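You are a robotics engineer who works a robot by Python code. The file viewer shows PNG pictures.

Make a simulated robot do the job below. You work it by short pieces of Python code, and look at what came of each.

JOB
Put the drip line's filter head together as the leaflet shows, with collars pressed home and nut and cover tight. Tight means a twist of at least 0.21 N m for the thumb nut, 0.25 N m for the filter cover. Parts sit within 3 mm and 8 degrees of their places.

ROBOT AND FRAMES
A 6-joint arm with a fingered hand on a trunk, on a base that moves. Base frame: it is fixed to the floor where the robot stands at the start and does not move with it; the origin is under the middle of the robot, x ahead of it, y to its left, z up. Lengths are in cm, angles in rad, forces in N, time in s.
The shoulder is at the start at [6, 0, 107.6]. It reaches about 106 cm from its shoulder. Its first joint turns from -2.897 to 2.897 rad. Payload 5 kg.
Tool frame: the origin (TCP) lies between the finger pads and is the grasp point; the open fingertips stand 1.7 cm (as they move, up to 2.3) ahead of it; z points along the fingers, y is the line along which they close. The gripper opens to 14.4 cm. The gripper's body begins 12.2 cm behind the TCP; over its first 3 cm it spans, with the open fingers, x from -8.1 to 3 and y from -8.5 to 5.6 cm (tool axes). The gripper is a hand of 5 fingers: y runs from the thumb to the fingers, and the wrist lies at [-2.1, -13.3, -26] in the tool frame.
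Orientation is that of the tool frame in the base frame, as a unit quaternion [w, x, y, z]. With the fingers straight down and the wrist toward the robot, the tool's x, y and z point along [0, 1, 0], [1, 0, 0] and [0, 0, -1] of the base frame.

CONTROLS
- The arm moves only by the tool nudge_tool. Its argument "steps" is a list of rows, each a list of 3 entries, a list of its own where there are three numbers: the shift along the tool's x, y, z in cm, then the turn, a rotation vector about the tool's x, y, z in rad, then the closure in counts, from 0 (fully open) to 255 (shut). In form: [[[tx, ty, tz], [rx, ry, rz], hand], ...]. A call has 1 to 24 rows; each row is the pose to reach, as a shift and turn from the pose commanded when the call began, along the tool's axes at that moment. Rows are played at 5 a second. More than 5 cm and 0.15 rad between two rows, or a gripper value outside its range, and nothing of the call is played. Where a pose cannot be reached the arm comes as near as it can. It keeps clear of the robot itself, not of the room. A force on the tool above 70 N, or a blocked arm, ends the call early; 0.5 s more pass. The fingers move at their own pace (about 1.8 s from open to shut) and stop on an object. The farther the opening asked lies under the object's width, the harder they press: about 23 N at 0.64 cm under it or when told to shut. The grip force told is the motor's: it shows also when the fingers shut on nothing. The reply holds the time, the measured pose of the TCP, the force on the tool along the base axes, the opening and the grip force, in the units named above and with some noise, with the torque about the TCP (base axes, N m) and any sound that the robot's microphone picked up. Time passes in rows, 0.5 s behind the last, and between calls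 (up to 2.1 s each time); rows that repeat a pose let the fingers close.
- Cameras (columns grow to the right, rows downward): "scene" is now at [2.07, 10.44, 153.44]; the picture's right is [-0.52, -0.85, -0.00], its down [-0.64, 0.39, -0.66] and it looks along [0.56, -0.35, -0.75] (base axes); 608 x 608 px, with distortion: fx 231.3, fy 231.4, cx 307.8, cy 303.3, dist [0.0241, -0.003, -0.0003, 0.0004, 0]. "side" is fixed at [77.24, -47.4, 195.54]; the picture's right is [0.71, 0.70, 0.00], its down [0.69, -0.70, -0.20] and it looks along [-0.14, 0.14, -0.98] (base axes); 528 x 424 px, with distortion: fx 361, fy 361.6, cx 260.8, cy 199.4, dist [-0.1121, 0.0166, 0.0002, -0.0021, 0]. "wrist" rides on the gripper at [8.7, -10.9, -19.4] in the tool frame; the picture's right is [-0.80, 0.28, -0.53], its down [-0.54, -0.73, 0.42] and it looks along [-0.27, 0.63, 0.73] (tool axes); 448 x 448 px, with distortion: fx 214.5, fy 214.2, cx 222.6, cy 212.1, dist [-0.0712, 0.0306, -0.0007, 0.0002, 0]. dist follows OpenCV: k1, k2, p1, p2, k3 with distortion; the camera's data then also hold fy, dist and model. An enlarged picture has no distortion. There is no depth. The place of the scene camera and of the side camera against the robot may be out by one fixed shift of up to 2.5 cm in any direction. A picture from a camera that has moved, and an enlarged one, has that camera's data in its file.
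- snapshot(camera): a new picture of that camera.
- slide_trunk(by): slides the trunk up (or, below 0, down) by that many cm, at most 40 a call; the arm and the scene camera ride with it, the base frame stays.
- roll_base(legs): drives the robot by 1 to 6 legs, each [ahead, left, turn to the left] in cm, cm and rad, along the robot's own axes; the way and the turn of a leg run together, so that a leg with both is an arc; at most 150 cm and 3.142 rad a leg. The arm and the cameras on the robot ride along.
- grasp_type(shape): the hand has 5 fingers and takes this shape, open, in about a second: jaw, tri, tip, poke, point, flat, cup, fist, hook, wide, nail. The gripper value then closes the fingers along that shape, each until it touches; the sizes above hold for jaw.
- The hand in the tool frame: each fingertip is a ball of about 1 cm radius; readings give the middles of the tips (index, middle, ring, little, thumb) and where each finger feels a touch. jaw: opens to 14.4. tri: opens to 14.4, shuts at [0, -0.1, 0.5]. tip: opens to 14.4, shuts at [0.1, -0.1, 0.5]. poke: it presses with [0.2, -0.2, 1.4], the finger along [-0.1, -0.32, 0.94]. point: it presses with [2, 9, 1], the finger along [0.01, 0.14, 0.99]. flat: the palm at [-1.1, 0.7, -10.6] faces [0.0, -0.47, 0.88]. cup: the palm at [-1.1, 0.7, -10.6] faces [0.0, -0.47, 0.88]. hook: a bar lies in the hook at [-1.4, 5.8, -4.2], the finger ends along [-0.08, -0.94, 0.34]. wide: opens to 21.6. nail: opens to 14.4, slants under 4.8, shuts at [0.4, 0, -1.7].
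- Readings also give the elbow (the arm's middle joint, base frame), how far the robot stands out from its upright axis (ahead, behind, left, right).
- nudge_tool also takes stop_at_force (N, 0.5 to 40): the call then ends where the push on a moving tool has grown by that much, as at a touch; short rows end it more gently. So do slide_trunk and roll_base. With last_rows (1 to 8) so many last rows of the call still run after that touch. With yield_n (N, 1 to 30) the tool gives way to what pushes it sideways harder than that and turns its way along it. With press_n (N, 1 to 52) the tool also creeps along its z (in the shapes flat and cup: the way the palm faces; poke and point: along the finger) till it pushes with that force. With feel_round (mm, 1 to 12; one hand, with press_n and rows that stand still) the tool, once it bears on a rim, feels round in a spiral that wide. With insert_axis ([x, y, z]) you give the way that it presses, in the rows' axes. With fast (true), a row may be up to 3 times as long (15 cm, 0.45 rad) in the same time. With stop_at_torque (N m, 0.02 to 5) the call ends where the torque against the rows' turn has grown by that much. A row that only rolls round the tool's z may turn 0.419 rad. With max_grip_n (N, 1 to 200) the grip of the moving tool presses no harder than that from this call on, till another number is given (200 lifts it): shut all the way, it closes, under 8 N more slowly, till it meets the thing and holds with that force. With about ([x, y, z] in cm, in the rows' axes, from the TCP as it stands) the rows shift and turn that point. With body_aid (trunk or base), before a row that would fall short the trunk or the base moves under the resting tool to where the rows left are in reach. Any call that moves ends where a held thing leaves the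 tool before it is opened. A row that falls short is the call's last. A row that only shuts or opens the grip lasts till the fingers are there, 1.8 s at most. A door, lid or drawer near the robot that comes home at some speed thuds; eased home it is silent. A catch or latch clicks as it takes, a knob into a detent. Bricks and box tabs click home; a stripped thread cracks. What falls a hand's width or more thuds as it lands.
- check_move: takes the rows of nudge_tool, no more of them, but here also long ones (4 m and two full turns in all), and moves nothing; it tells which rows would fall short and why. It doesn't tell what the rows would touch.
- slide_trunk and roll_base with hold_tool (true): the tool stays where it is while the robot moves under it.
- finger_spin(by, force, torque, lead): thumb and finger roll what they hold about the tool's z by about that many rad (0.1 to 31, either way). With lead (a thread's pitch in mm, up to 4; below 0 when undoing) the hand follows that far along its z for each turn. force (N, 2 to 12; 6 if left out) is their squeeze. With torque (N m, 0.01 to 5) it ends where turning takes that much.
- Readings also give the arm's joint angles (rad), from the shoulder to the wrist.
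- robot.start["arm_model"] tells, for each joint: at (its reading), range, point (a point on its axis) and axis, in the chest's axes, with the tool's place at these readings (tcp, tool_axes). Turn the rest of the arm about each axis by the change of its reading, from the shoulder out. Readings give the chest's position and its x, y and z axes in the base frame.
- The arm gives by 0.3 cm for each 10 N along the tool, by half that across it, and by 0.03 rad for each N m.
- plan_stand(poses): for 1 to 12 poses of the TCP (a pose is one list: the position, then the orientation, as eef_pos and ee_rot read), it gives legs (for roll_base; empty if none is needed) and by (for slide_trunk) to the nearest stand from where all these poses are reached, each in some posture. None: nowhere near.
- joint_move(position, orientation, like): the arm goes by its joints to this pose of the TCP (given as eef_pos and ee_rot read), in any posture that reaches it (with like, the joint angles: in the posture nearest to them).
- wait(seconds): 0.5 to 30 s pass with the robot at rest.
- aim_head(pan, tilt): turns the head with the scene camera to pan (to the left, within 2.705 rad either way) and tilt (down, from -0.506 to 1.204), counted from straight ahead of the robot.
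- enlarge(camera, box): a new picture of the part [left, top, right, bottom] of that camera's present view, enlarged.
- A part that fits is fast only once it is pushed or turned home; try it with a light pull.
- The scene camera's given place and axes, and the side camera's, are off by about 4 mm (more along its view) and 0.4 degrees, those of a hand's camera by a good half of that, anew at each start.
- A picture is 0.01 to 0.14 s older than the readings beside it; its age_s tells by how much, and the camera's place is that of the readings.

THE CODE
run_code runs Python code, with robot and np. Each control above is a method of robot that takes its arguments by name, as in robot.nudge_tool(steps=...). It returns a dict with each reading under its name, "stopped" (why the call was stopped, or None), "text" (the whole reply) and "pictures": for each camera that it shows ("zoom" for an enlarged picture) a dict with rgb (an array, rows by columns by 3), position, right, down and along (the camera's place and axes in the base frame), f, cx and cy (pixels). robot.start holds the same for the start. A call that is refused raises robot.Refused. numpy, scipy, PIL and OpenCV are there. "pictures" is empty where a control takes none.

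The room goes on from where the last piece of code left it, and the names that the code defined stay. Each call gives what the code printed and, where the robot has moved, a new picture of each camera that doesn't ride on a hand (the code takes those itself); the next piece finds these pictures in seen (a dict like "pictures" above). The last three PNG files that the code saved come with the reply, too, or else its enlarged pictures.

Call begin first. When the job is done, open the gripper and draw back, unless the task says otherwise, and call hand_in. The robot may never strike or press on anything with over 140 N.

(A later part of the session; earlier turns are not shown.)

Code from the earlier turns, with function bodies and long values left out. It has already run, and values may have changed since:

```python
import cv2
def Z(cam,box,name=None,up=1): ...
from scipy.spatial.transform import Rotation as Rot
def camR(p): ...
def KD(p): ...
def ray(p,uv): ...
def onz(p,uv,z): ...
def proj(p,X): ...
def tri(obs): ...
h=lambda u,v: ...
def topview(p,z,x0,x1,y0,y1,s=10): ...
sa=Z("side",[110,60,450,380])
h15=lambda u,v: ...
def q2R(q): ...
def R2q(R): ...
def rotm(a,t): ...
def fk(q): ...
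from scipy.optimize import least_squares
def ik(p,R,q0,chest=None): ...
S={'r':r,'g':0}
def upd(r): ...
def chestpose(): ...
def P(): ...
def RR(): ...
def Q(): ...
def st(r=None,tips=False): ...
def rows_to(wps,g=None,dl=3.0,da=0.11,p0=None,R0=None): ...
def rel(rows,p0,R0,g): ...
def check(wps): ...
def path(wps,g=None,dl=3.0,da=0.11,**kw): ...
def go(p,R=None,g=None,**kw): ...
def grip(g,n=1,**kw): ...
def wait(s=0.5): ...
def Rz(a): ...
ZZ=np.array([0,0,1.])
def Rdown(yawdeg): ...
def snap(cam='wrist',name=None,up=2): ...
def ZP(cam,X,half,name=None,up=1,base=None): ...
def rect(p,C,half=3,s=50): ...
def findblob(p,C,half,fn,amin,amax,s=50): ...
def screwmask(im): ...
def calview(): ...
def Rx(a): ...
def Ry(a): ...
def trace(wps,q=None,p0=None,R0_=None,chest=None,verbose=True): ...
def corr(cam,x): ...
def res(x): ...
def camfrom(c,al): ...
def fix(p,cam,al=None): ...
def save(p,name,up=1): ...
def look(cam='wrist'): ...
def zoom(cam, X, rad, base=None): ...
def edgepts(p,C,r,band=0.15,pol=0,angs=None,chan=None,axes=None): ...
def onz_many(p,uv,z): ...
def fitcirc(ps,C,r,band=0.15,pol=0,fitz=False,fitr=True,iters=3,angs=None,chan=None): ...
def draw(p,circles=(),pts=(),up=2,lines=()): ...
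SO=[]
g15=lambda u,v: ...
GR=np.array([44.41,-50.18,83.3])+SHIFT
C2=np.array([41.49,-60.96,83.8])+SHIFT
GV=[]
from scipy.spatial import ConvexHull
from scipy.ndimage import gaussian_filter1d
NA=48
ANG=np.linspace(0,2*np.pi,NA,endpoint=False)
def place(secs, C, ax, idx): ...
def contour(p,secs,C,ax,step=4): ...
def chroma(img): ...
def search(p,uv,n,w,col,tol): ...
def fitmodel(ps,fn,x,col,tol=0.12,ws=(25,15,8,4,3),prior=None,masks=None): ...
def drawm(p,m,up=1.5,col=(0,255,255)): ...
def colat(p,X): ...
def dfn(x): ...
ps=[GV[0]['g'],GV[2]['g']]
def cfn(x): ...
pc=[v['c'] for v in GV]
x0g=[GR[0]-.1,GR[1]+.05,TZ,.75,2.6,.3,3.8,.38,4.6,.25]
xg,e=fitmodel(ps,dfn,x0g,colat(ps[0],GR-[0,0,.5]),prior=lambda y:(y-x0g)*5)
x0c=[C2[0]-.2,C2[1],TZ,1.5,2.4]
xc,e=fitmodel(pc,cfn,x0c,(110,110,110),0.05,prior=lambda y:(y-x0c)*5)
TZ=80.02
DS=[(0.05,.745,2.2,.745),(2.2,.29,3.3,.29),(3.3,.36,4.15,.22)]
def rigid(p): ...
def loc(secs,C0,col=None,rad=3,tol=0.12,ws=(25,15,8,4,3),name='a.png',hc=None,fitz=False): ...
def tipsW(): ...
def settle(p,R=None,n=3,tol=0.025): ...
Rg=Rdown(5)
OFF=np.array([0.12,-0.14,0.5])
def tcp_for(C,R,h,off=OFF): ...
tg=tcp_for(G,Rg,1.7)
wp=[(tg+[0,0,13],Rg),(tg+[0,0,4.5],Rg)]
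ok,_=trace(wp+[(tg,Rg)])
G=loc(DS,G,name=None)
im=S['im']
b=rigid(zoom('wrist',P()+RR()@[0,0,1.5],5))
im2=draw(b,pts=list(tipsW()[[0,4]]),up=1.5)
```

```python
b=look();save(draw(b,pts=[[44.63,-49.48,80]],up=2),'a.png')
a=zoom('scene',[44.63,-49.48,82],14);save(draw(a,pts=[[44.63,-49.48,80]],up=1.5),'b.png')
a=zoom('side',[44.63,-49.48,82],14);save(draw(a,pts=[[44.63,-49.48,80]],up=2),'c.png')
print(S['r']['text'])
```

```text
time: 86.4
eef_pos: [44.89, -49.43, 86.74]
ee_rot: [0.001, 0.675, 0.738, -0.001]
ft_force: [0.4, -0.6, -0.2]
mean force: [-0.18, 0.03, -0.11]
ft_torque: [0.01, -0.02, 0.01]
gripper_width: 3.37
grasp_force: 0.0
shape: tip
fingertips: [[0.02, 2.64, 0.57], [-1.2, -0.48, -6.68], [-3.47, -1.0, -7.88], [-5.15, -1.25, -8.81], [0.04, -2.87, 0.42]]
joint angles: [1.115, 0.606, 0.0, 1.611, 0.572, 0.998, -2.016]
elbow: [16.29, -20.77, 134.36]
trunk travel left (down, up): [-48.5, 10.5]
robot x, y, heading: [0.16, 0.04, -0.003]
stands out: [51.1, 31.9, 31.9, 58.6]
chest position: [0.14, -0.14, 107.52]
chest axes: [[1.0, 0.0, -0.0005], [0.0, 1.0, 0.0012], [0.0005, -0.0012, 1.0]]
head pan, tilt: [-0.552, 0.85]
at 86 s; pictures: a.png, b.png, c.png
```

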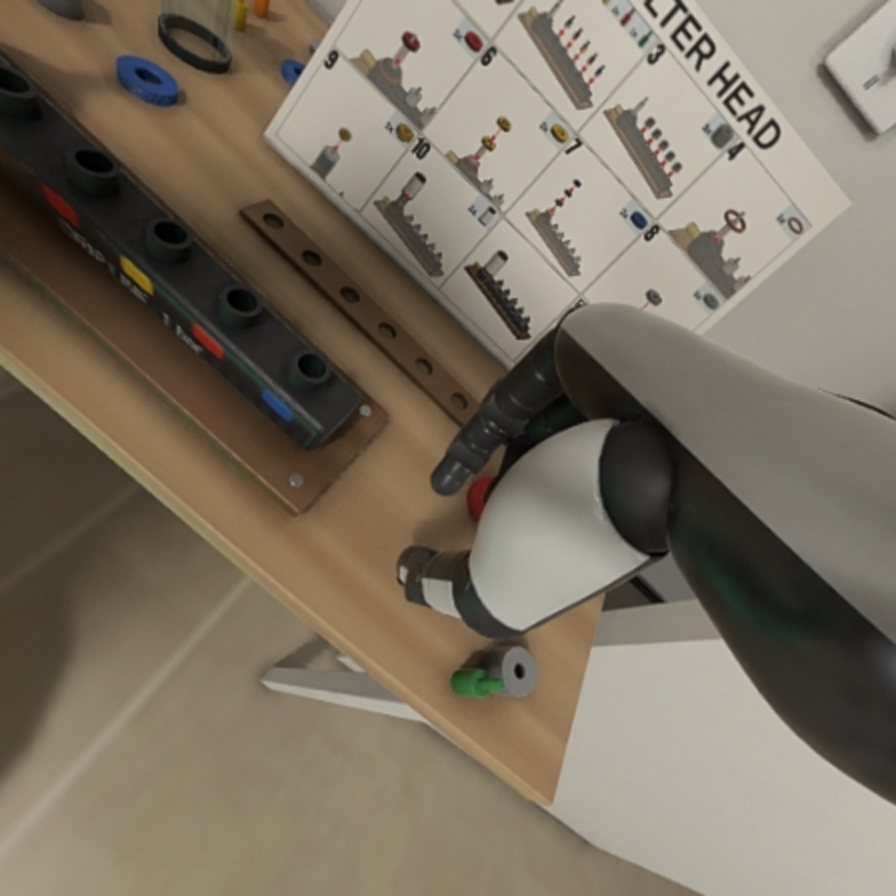

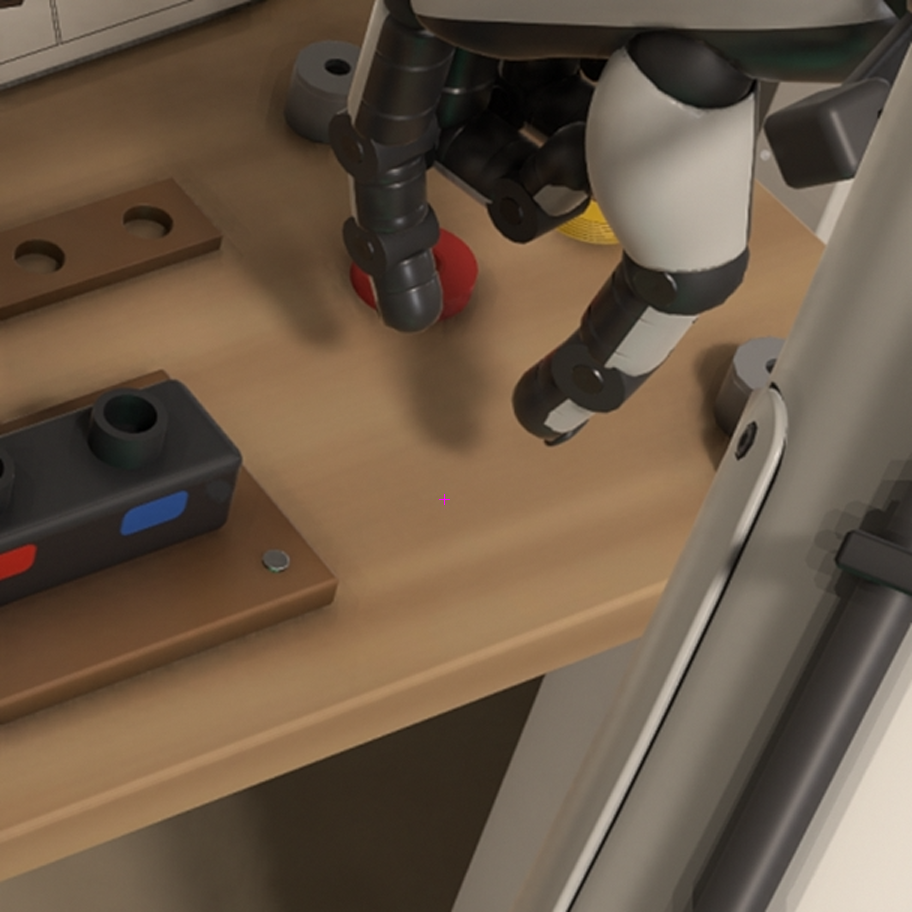

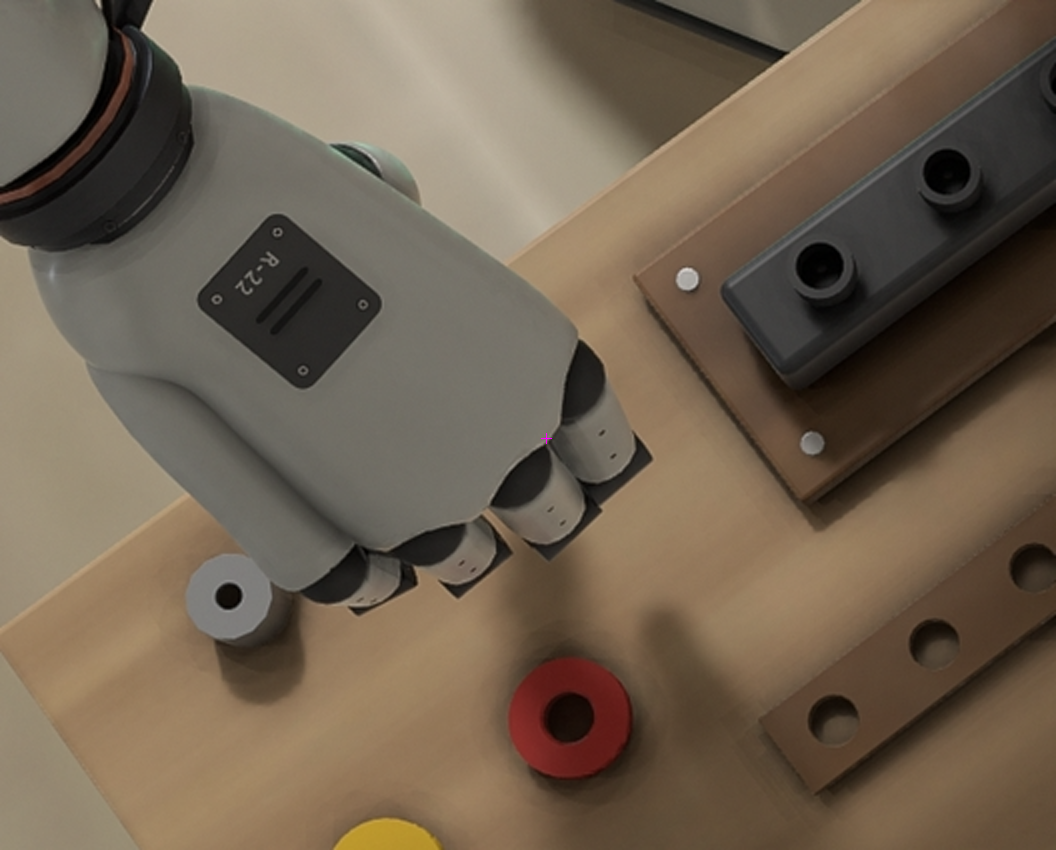

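```python
G=onz(b,h(465,682),TZ+0.3);G[2]=TZ;print(G)
GREEN=(45,110,55)
G=loc(DS,G,GREEN,rad=3.5,name='a.png')
go(P()+[0,0,10]);go((44,-36,104),Rdown(5));wait(.5)
sa2=Z("side",[110,60,450,380])
save(np.hstack([sa['rgb'],sa2['rgb']]),'b.png',1.4)
```

```text
[ 39.969 -58.157  80.02 ]
loc [ 39.901 -58.011  80.02 ] (0.5, [121], 0.93)
at 90 s; pictures: scene, side, a.png, b.png
```

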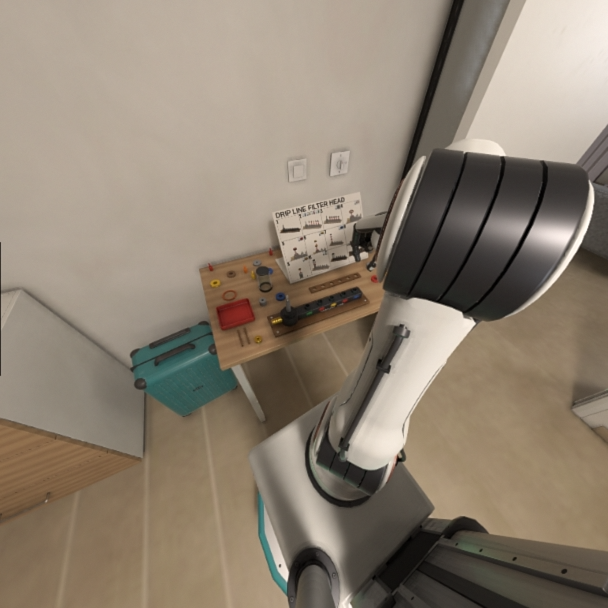

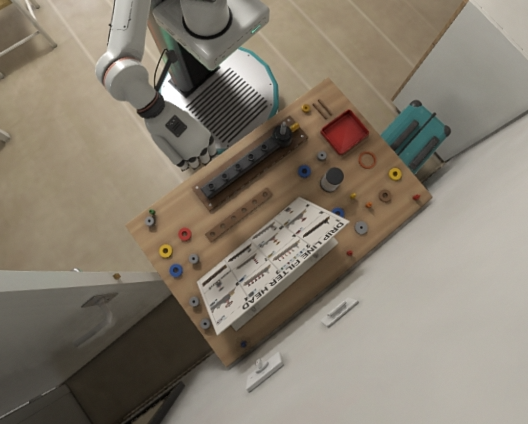

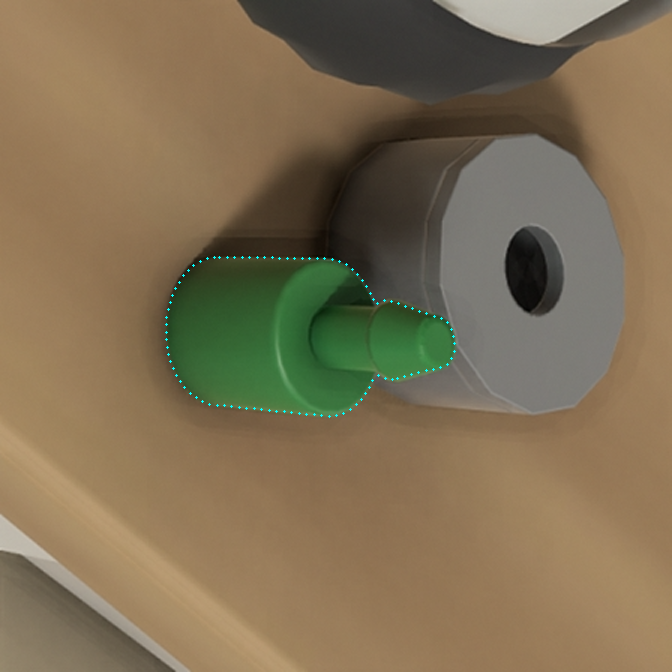

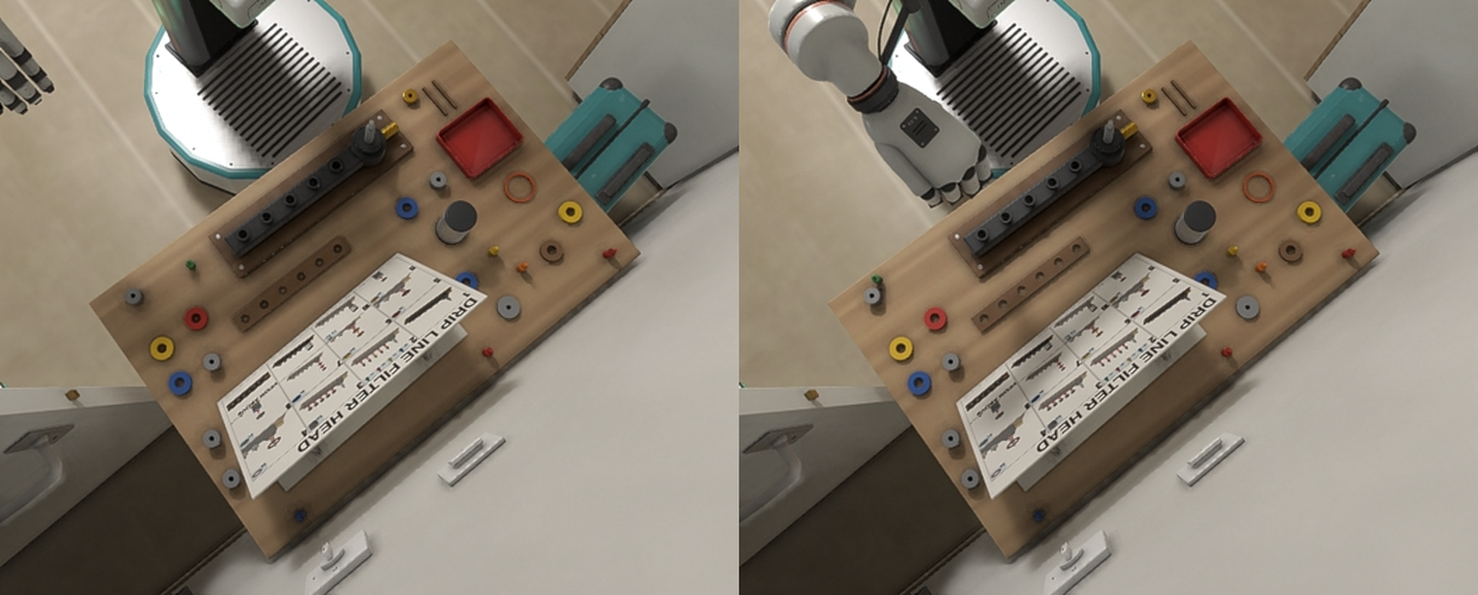

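```python
Rg=Rdown(25);tg=tcp_for(G,Rg,1.7)
wp=[(tg+[0,0,12],Rg)]
ok,_=trace(wp+[(tg,Rg)])
if ok:
    path(wp,g=200);go(tg+[0,0,4.5],Rg,dl=1.2);wait(.5);st()
    G=loc(DS,G,GREEN,rad=3.5)
```

```text
trace: err 0.00 step 0.15 minJ6 1.13 margins [1.62 1.08 0.68 2.47 1.18 0.62] end [ 1.24  0.98  0.    1.08  0.26  1.47 -2.38]
t 94.7 p [40.1, -57.87, 86.7] q [-0.001, 0.539, 0.842, -0.003] F [0.26, 0.3, -0.19] T [0.01, -0.02, 0.01] w 3.18 gf 0.2 stop None
loc [ 39.877 -57.868  80.02 ] (0.48, [102], 0.9)
at 95 s; pictures: scene, side, a.png
```

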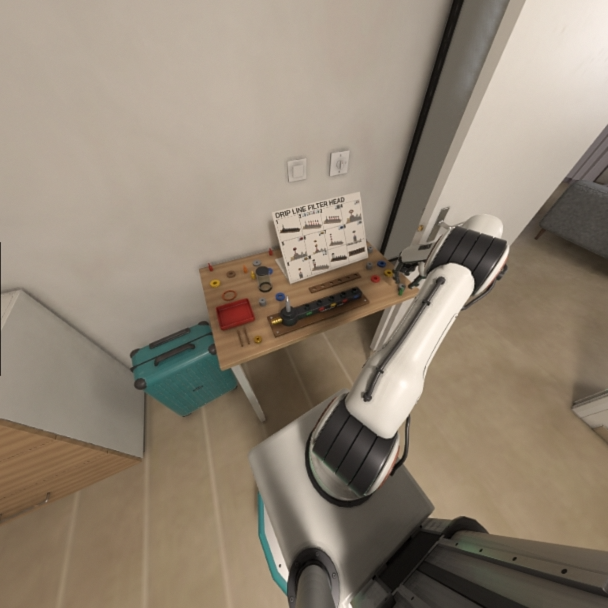

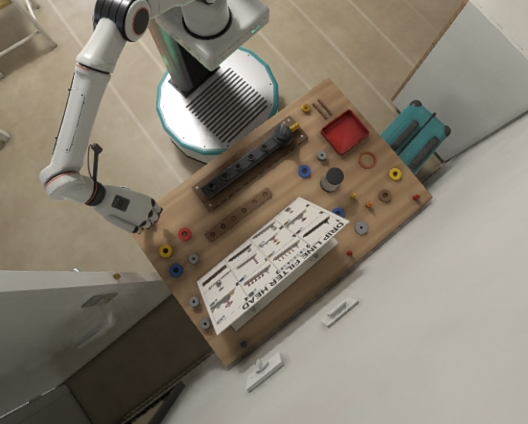

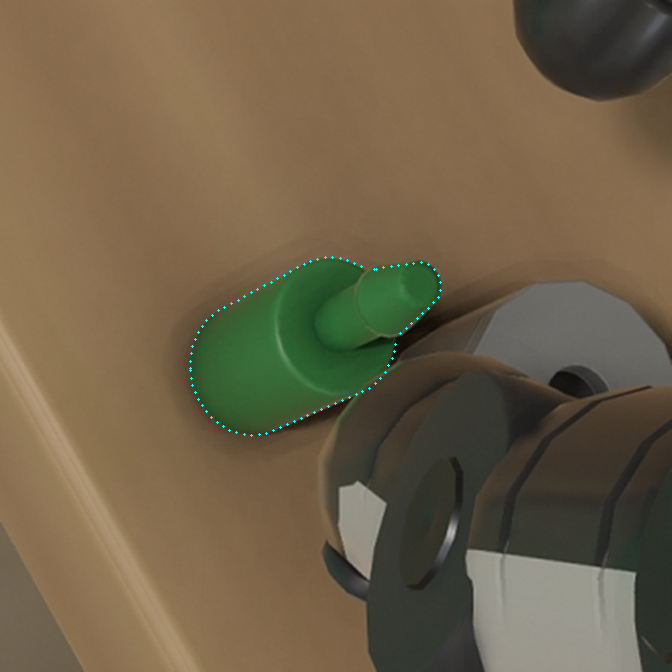

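```python
tg=tcp_for(G,Rg,1.7)
r=go(tg,Rg,dl=0.7,stop_at_force=4);st()
print(settle(tg,Rg));wait(.5);st(tips=True)
G=loc(DS,G,GREEN,rad=3.5)
print('in tool',RR().T@(G+[0,0,1.7]-P()))
```

```text
t 97.0 p [40.01, -58.12, 82.14] q [0.001, 0.535, 0.845, -0.002] F [-1.0, 0.3, 0.2] T [0.02, 0.0, -0.01] w 3.18 gf 0.0 stop None
    {"joints allow a turn about the tool's z of": [1.222, -0.524]}
[-0.024 -0.062 -0.03 ]
t 99.3 p [40.03, -57.97, 82.22] q [-0.001, 0.535, 0.845, -0.001] F [0.22, -0.33, 0.24] T [-0.02, 0.0, -0.03] w 3.18 gf 0.1 stop None
    tips [[0.02, 2.64, 0.57], [-1.22, -0.6, -6.7], [-3.47, -1.08, -7.98], [-5.15, -1.25, -8.81], [0.02, -2.74, 0.37]] J [1.236, 0.965, 0.0, 1.1, 0.26, 1.47, -2.386]
loc [ 39.851 -57.963  80.02 ] (0.48, [116], 0.87)
in tool [ 0.083 -0.158  0.5  ]
at 99 s; pictures: scene, side, a.png
```

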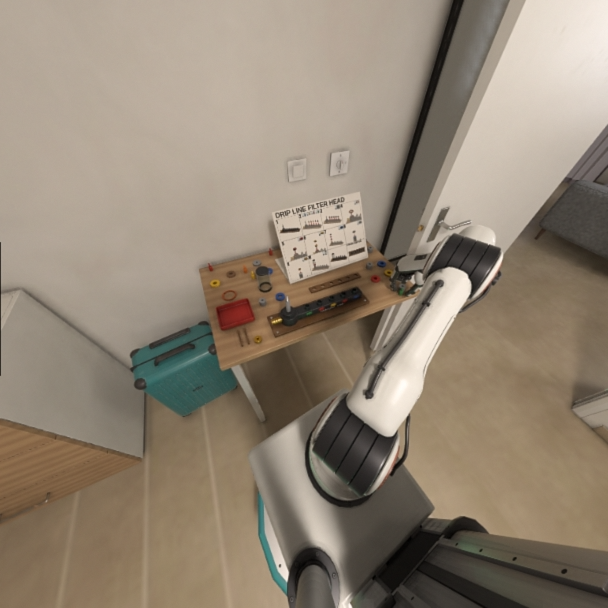

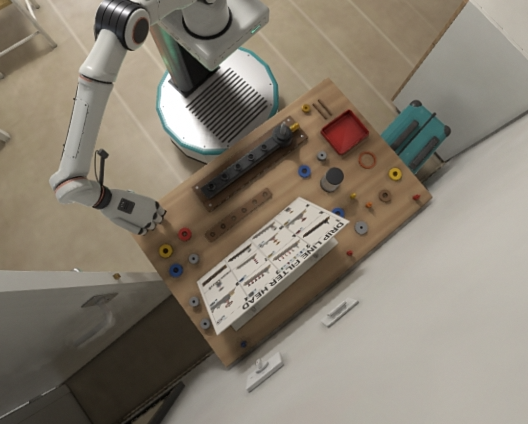

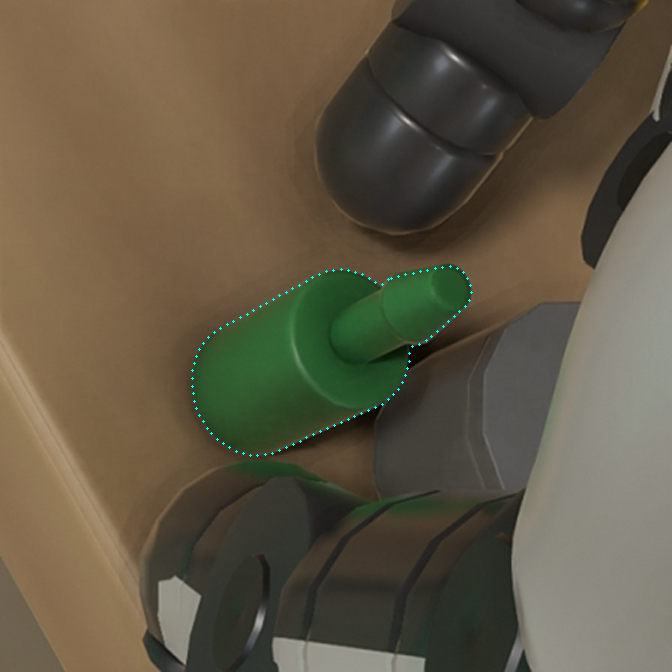

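```python
r=grip(214,2);st(tips=True)
r=grip(255,4,max_grip_n=7);st(tips=True);print(r['text'])
def inhand(secs,C0,ax0=(0,0,-1),col=None,rad=3.5,tol=0.12,name='a.png',zprior=20,ws=(20,12,6,4,3),hc=None,tprior=5,mask=None):
    # C0: bottom centre in the tool frame
    C0=np.array(C0,float);ax0=np.array(ax0,float);hc=np.mean([secs[0][0],secs[-1][2]]) if hc is None else hc
    p=zoom('wrist',P()+RR()@(C0+ax0*hc),rad);t=dict(p['tool']);t['rgb']=p['rgb'];S['lastp']=rigid(p);S['lastt']=t
    fn=lambda x:(secs,x[:3],Rot.from_rotvec([x[3],x[4],0]).apply(ax0))
    x0=np.r_[C0,0,0]
    x,e=fitmodel([t],fn,x0,col,tol,ws,prior=lambda y:np.r_[(y[2]-x0[2])*zprior,y[3:]*tprior],masks=[mask])
    m=fn(x);S['im']=drawm(t,m,1.5)
    if name: save(S['im'],name)
    print('inhand C',m[1],'ax',m[2],'tilt deg %.1f'%np.degrees(np.arccos(np.clip((RR()@m[2])[2],-1,1))),e);return m[1],m[2]
Ct,ax=inhand(DS,RR().T@(G-P()),col=GREEN)
```

```text
t 100.8 p [40.03, -57.97, 82.22] q [-0.001, 0.535, 0.845, -0.001] F [-0.17, 0.21, -0.03] T [-0.03, -0.02, 0.0] w 1.95 gf 0.1 stop None
    {"joints allow a turn about the tool's z of": [1.222, -0.524]}
    tips [[0.0, 2.21, 0.7], [-1.15, -0.52, -6.68], [-3.56, -1.09, -7.92], [-5.15, -1.25, -8.81], [-0.01, -2.41, 0.46]] J [1.234, 0.965, 0.0, 1.1, 0.26, 1.47, -2.386]
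t 102.7 p [40.03, -57.97, 82.22] q [0.0, 0.535, 0.845, 0.0] F [-0.08, -0.12, 0.04] T [0.01, 0.01, -0.01] w 1.07 gf 7.2 stop None
    {'touch': [[0.07, 0.76, 0.59], None, None, None, [-0.01, -0.7, 0.41]], "joints allow a turn about the tool's z of": [1.222, -0.524]}
    tips [[0.11, 1.44, 0.52], [-1.2, -0.57, -8.22], [-3.47, -0.82, -9.17], [-5.2, -0.75, -9.87], [-0.02, -1.59, 0.35]] J [1.236, 0.965, 0.0, 1.1, 0.26, 1.47, -2.386]
time: 102.7
eef_pos: [40.03, -57.97, 82.22]
ee_rot: [0.0, 0.535, 0.845, 0.0]
ft_force: [-0.3, -0.9, -0.2]
mean force: [-0.08, -0.12, 0.04]
ft_torque: [0.01, 0.01, -0.01]
gripper_width: 1.07
grasp_force: 7.2
shape: tip
fingertips: [[0.11, 1.44, 0.52], [-1.2, -0.57, -8.22], [-3.47, -0.82, -9.17], [-5.2, -0.75, -9.87], [-0.02, -1.59, 0.35]]
touch: [[0.07, 0.76, 0.59], -, -, -, [-0.01, -0.7, 0.41]]
joint angles: [1.236, 0.965, 0.0, 1.1, 0.26, 1.47, -2.386]
elbow: [16.19, -29.47, 124.53]
joints allow a turn about the tool's z of: [1.222, -0.524]
trunk travel left (down, up): [-48.5, 10.5]
robot x, y, heading: [0.16, 0.04, -0.003]
stands out: [47.2, 31.9, 31.9, 72.0]
chest position: [0.17, -0.1, 107.63]
chest axes: [[1.0, 0.0, -0.0004], [0.0, 1.0, 0.0016], [0.0004, -0.0016, 1.0]]
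head pan, tilt: [-0.552, 0.85]
inhand C [0.081 0.08  2.227] ax [-0.003  0.004 -1.   ] tilt deg 0.3 (0.56, [87], 0.91)
at 103 s; pictures: scene, side, a.png
```

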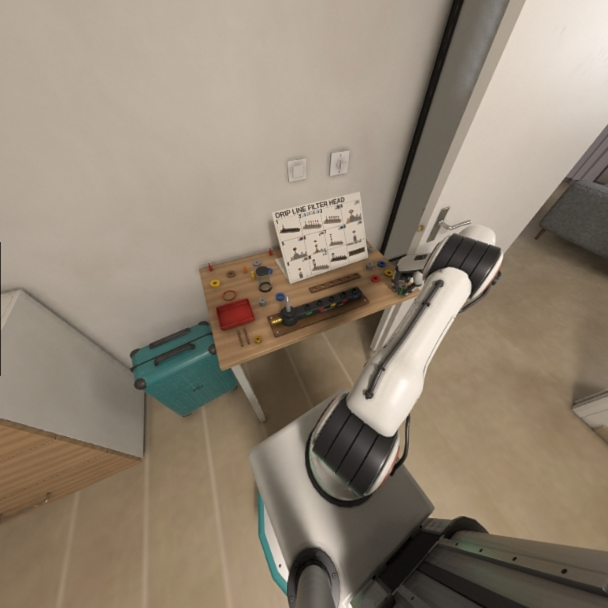

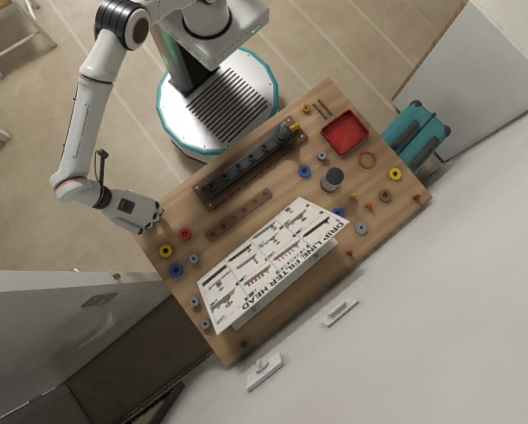

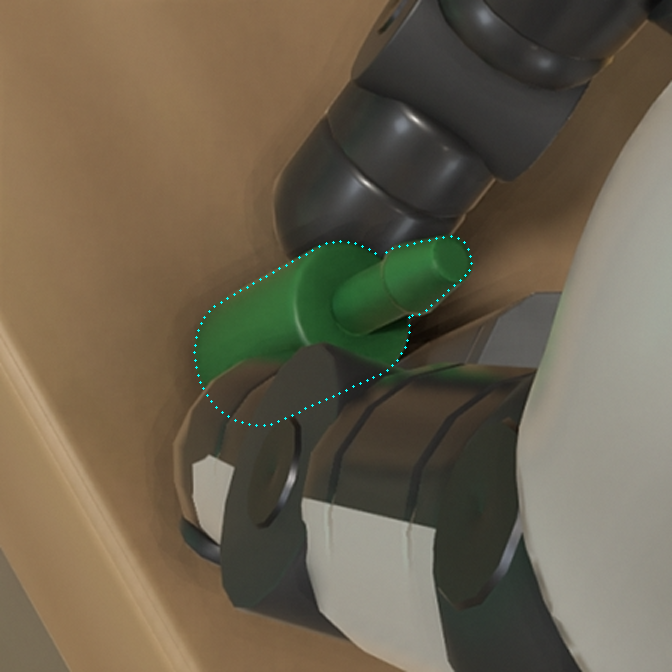

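```python
OFF=np.array([0.07,0.03,0.5])
SO=[np.array([c[0],c[1],85.66]) for c in SO]
def above(T,R,Ct,gap): return np.array(T)+[0,0,gap]-R@Ct
go(P()+[0,0,3],dl=0.8);st()
Ri=Rdown(10)
wp=[(P()+[0,0,11],None),(above(SO[0],Ri,Ct,8),Ri)]
ok,_=trace(wp+[(above(SO[0],Ri,Ct,-1),Ri)])
path(wp,dl=2.5);go(above(SO[0],Ri,Ct,2.5),Ri,dl=1.2);wait(.5);st(tips=True)
Ct,ax=inhand(DS,Ct,col=GREEN,name=None);im1=S['im']
def socks(idx,rad=2):
    b=look();o=[];ims=[]
    for i in idx:
        p=rigid(zoom('wrist',SO[i],rad,b));C,r,e=fitcirc([p],SO[i],0.795,band=0.25,pol=1,fitr=False,iters=4)
        o.append(C-SO[i]);print('sock',i,(C-SO[i])[:2],round(e,3));ims.append(draw(p,[(C,0.795)],up=1.5))
    return np.array(o),ims
o,ims=socks([0,1]);save(np.hstack([im1]+ims)[:,:1990],'a.png',0.9)
```

```text
t 104.0 p [40.04, -57.85, 85.3] q [0.0, 0.535, 0.845, -0.001] F [-0.5, -0.9, 0.1] T [-0.02, -0.03, -0.02] w 1.07 gf 6.8 stop None
    {'touch': [[0.14, 0.83, 0.62], None, None, None, [-0.01, -0.63, 0.47]], "joints allow a turn about the tool's z of": [1.222, -0.524]}
trace: err 0.00 step 0.16 minJ6 0.57 margins [1.63 1.14 0.3  1.86 1.14 0.63] end [ 0.62  0.18  0.    2.26  1.01  0.57 -1.93]
t 111.5 p [51.33, -18.63, 90.39] q [0.001, 0.644, 0.765, -0.001] F [0.06, 0.18, 0.0] T [0.0, -0.03, -0.01] w 0.92 gf 7.0 stop None
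    {'touch': [[0.18, 0.77, 0.62], None, None, None, [0.14, -0.65, 0.48]]}
    tips [[0.2, 1.51, 0.64], [-1.17, -0.33, -8.46], [-3.54, -0.51, -9.32], [-5.33, -0.69, -9.98], [0.11, -1.61, 0.4]] J [0.614, 0.105, 0.0, 2.239, 0.843, 0.613, -1.765]
inhand C [0.081 0.07  2.422] ax [-0.015  0.069 -0.997] tilt deg 4.1 (0.51, [90], 0.91)
sock 0 [ 0.06  -0.082] 0.001
sock 1 [ 0.056 -0.098] 0.001
at 111 s; pictures: scene, side, a.png
```

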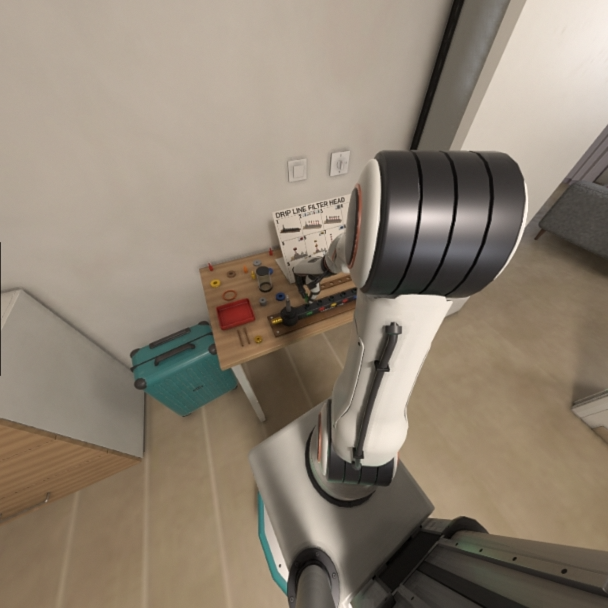

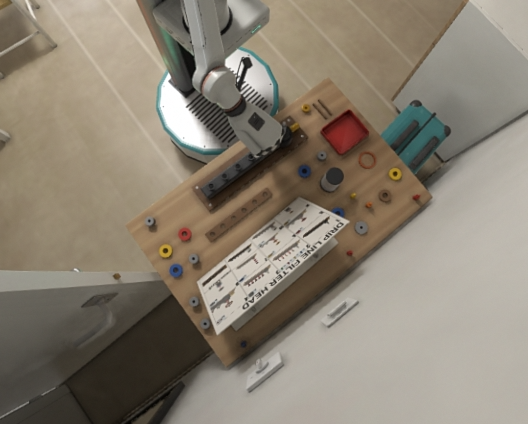

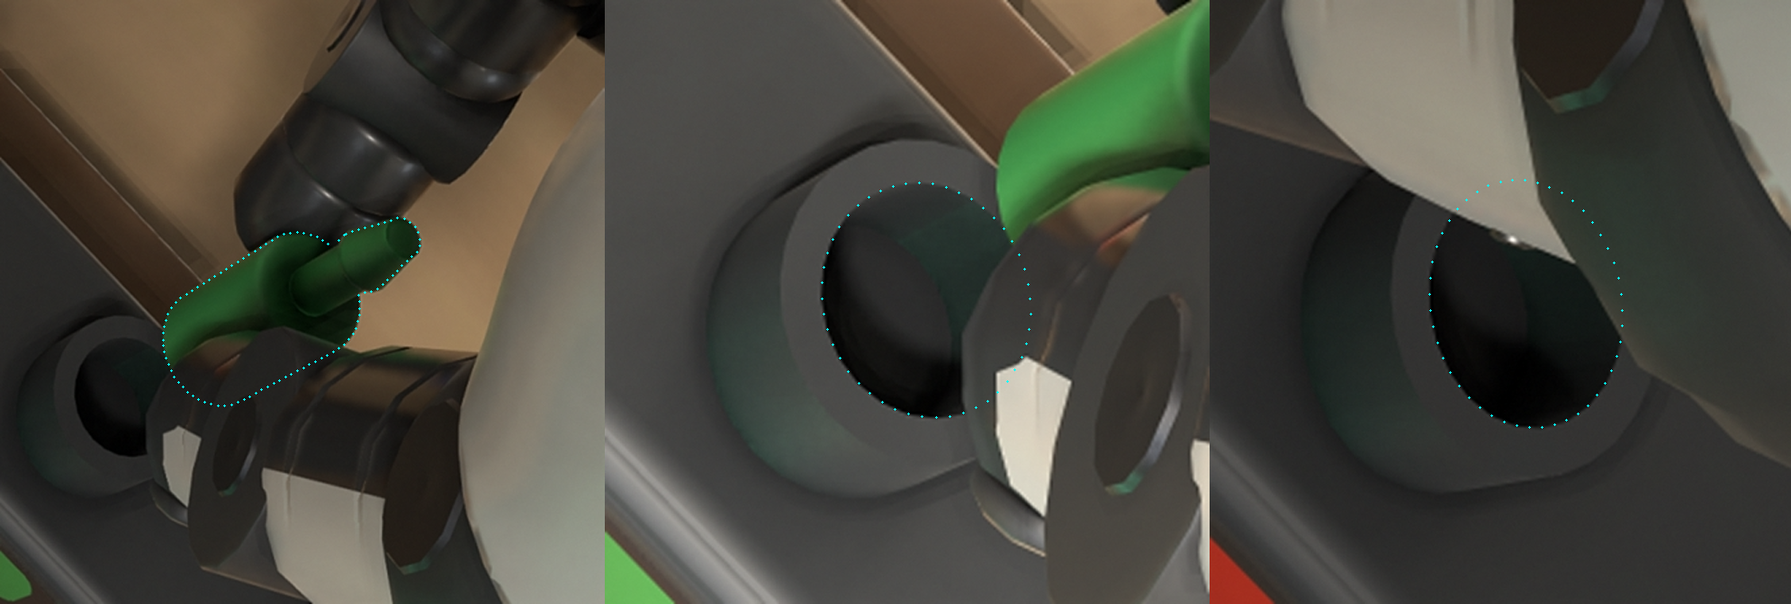

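```python
def shiftcam(p,Xtrue,Xseen):
    # move the principal point so that Xtrue projects where Xseen did
    d=proj(p,Xseen)-proj(p,Xtrue);o=dict(p);o['cx']=p['cx']+d[0];o['cy']=p['cy']+d[1];return o
T=SO[0]+o[0]
ps_=zoom('scene',T+[0,0,3],5)
C,r_,e=fitcirc([ps_],T,0.795,band=0.5,pol=1,fitr=False,iters=5);print(C-T,e)
ps2=shiftcam(ps_,T,C)
pw=S['lastp']
def fit2(ps,secs,C0,ax0,col,tol=0.12,ws=(15,8,5,3),masks=None):
    ax0=np.array(ax0,float);fn=lambda x:(secs,x[:3],Rot.from_rotvec([x[3],x[4],0]).apply(ax0))
    x0=np.r_[C0,0,0];x,e=fitmodel(ps,fn,x0,col,tol,ws,prior=lambda y:(y-x0)*3,masks=masks);m=fn(x)
    print('fit2 C',m[1],'ax',m[2],e,'tool',RR().T@(m[1]-P()),RR().T@m[2]);return m
m=fit2([pw,ps2],DS,P()+RR()@Ct,RR()@ax,GREEN)
save(np.hstack([drawm(pw,m,912/448),drawm(ps2,m,1.5)]),'a.png')
```

```text
[0.12 0.02 0.  ] 0.004197798738751424
fit2 C [ 51.239 -18.479  88.216] ax [0.058 0.006 0.998] (0.67, [88, 59], 0.86) tool [ 0.17  -0.063  2.173] [-0.007  0.058 -0.998]
at 111 s; pictures: a.png
```

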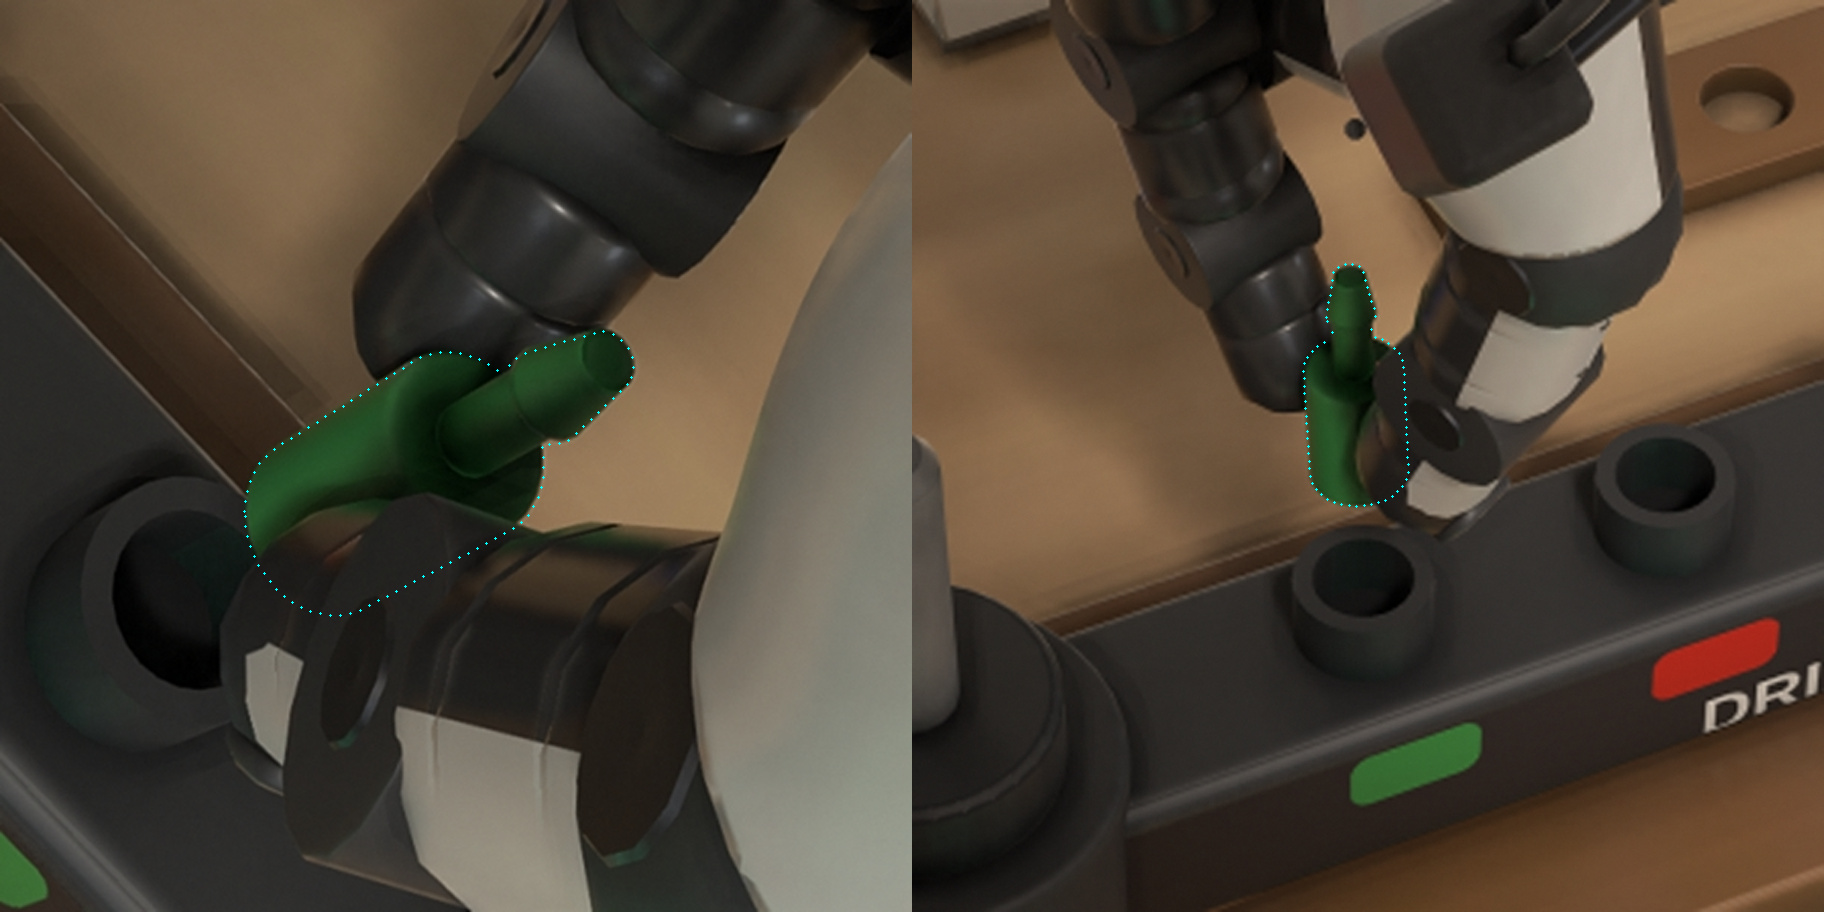

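```python
def level(R,axt):
    a=R@axt;c=np.cross(a,ZZ);return Rot.from_rotvec(c/ max(np.linalg.norm(c),1e-9)*np.arcsin(min(1,np.linalg.norm(c)))).as_matrix()@R
Ct=RR().T@(m[1]-P());ax=RR().T@m[2]
Ri=level(Rdown(10),ax)
tg=above(T,Ri,Ct,0.5);go(tg,Ri,dl=0.7);print(settle(tg,Ri,n=2));st(tips=True)
def measure_drip(i,Ct,ax,col,refs,second='scene',name='a.png',ref2=None):
    b=look();offs=[];ims=[]
    for j in refs:
        p=rigid(zoom('wrist',SO[j],2,b));C,r,e=fitcirc([p],SO[j],0.795,band=0.25,pol=1,fitr=False,iters=4)
        print('sock',j,(C-SO[j])[:2],round(e,3));offs.append(C-SO[j]);ims.append(draw(p,[(C,0.795)],up=1))
    off=np.mean(offs,0);T=SO[i]+off
    Cw=P()+RR()@Ct
    pw=rigid(zoom('wrist',Cw+[0,0,1.3],3.5,b));ps=[pw]
    if second:
        j=refs[0] if ref2 is None else ref2
        p2=zoom(second,(Cw+[0,0,1.5]+SO[j])/2,4+np.linalg.norm(SO[j]-SO[i])/3)
        C,r_,e=fitcirc([p2],SO[j]+off,0.795,band=0.4,pol=1,fitr=False,iters=5);print(second,(C-SO[j]-off)[:2],round(e,3))
        p2=shiftcam(p2,SO[j]+off,C);ps.append(p2)
    m=fit2(ps,DS,Cw,RR()@ax,col)
    print('bottom - socket',m[1]-T)
    out=[]
    for p in ps:
        im=draw(dict(p,rgb=drawm(p,m,1)),[(T,0.795)]+([(SO[j]+off,0.795)] if second else []),up=1);out.append(cv2.resize(im,(int(700*im.shape[1]/im.shape[0]),700),interpolation=cv2.INTER_CUBIC))
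    out.append(np.vstack([cv2.resize(x,(350,350)) for x in (ims*2)[:2]]))
    save(np.hstack(out),name)
    return T,RR().T@(m[1]-P()),RR().T@m[2]
T,Ct,ax=measure_drip(0,Ct,ax,GREEN,[1])
```

```text
[-0.08   0.063  0.066]
t 113.7 p [51.19, -18.69, 88.4] q [0.023, 0.64, 0.768, 0.022] F [0.0, 0.2, -0.1] T [-0.02, -0.03, 0.0] w 0.92 gf 6.9 stop None
    {'touch': [[0.18, 0.84, 0.57], None, None, None, [0.11, -0.73, 0.51]], "joints allow a turn about the tool's z of": [2.094, -1.396]}
    tips [[0.2, 1.51, 0.64], [-1.17, -0.33, -8.46], [-3.54, -0.51, -9.32], [-5.33, -0.69, -9.98], [0.11, -1.61, 0.4]] J [0.646, 0.14, 0.0, 2.286, 1.087, 0.609, -2.044]
sock 1 [-0.079 -0.026] 0.002
scene [ 0.28  -0.041] 0.005
fit2 C [ 51.121 -18.476  86.357] ax [-0.003 -0.002  1.   ] (0.39, [93, 65], 0.79) tool [ 0.237 -0.159  2.035] [-0.008  0.06  -0.998]
bottom - socket [-0.045  0.058  0.697]
at 114 s; pictures: scene, side, a.png
```

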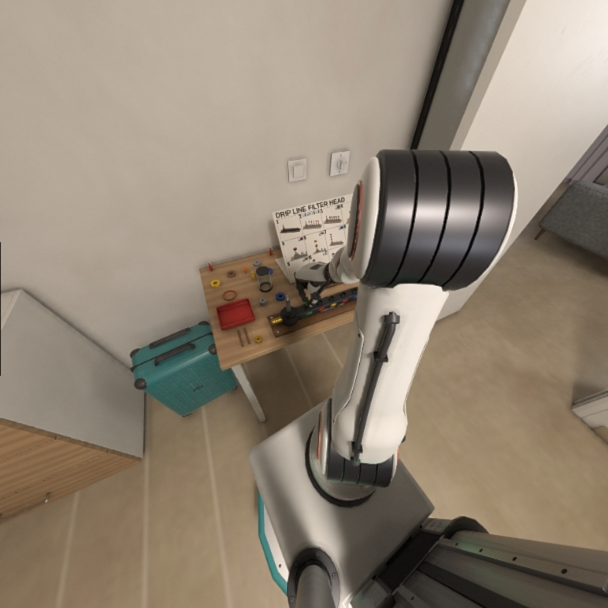

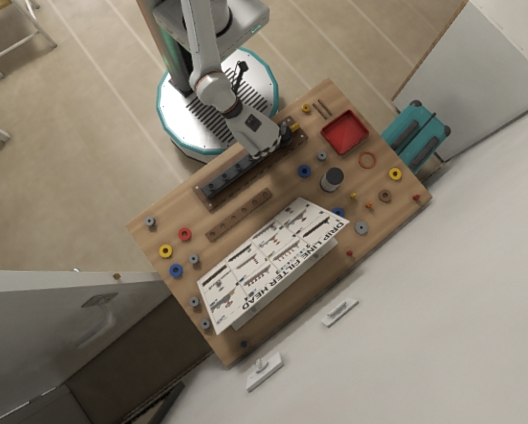

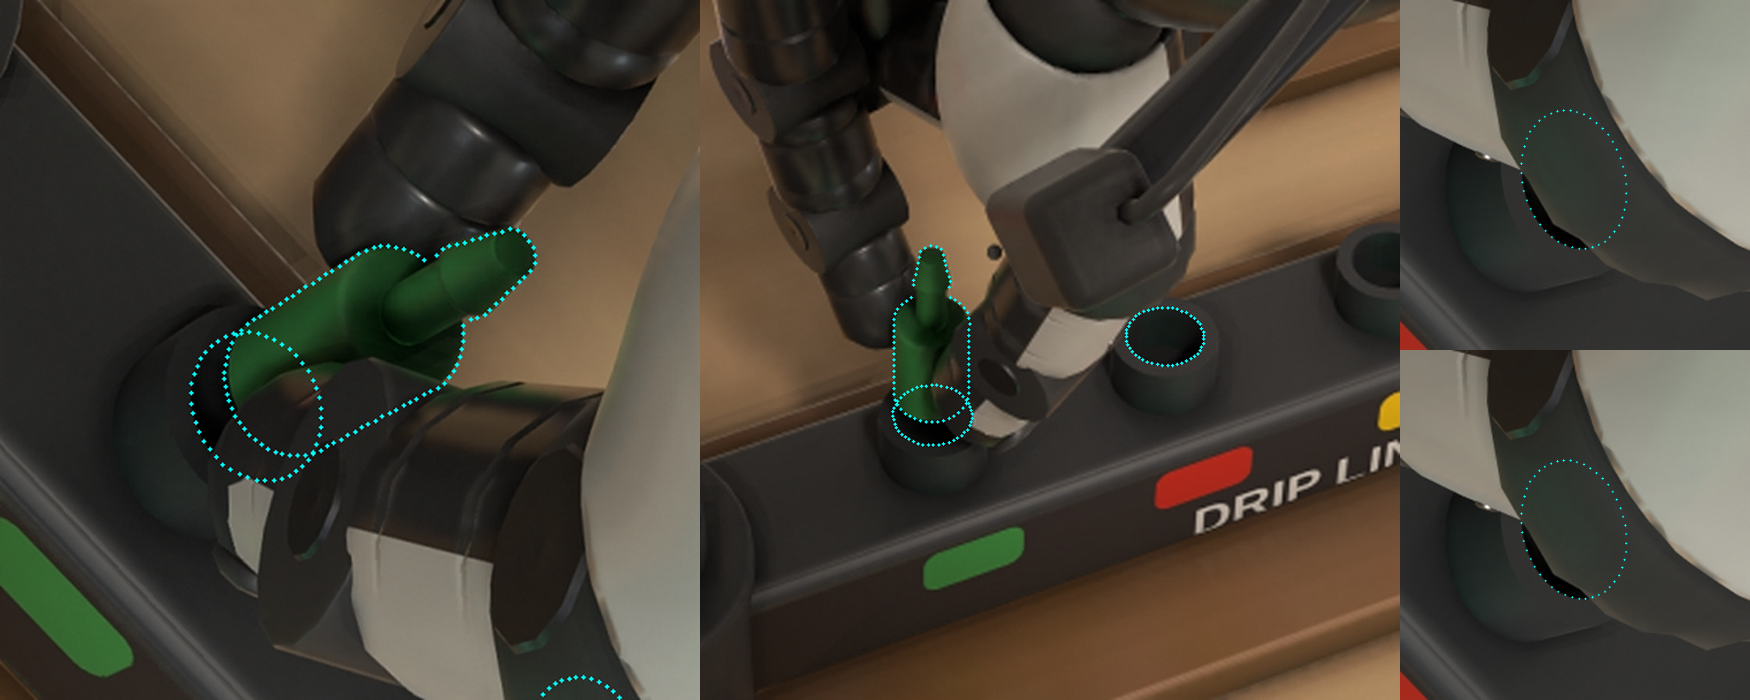

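```python
def move(d,dl=0.15,**kw):
    # a straight shift in base axes from the commanded pose
    d=np.array(d,float);n=max(1,int(np.ceil(np.linalg.norm(d)/dl)));R=RR();out=None;done=0
    while done<n:
        k=min(24,n-done);rows=[[(R.T@(d*(i+1)/n)).tolist(),[0,0,0],float(S['g'])] for i in range(k)]
        out=upd(robot.nudge_tool(steps=rows,**kw));done+=k
        if out['stopped']: break
    return out
z0=P()[2]
r=move([-0.02,-0.02,-1.45],dl=0.12,stop_at_force=2);st(tips=True);wait(.5);st()
print('bottom below rim',85.66-(P()[2]-2.2))
pw=rigid(zoom('wrist',P()-[0,0,1],3.5));p2=zoom('scene',P()-[0,0,1],4)
save(np.hstack([cv2.resize(pw['rgb'],(608,608)),p2['rgb']]),'a.png')
```

```text
t 115.6 p [51.3, -18.85, 87.84] q [0.022, 0.639, 0.768, 0.021] F [0.2, 0.2, -0.1] T [0.02, 0.03, 0.01] w 0.92 gf 7.2 stop stopped in row 7: the force on the tool changed by as much as was asked; the commanded pose now lies on the row's line, as far along as the tool got
    {'touch': [[0.22, 0.66, 0.58], None, None, None, [0.08, -0.69, 0.45]], "joints allow a turn about the tool's z of": [0.524, -1.396], 'stopped in row 7': "the force on the tool changed by as much as was asked; the commanded pose now lies on the row's line, as far along as the tool got"}
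    tips [[0.2, 1.51, 0.64], [-1.17, -0.33, -8.46], [-3.54, -0.51, -9.32], [-5.33, -0.69, -9.98], [0.11, -1.61, 0.4]] J [0.648, 0.154, 0.0, 2.288, 1.11, 0.604, -2.07]
t 116.1 p [51.3, -18.86, 87.85] q [0.022, 0.639, 0.768, 0.021] F [-0.58, 0.09, -0.2] T [0.02, 0.01, -0.01] w 0.92 gf 6.7 stop None
    {'touch': [[0.19, 0.64, 0.6], None, None, None, [0.07, -0.67, 0.49]]}
bottom below rim 0.010000000000005116
at 116 s; pictures: scene, side, a.png
```

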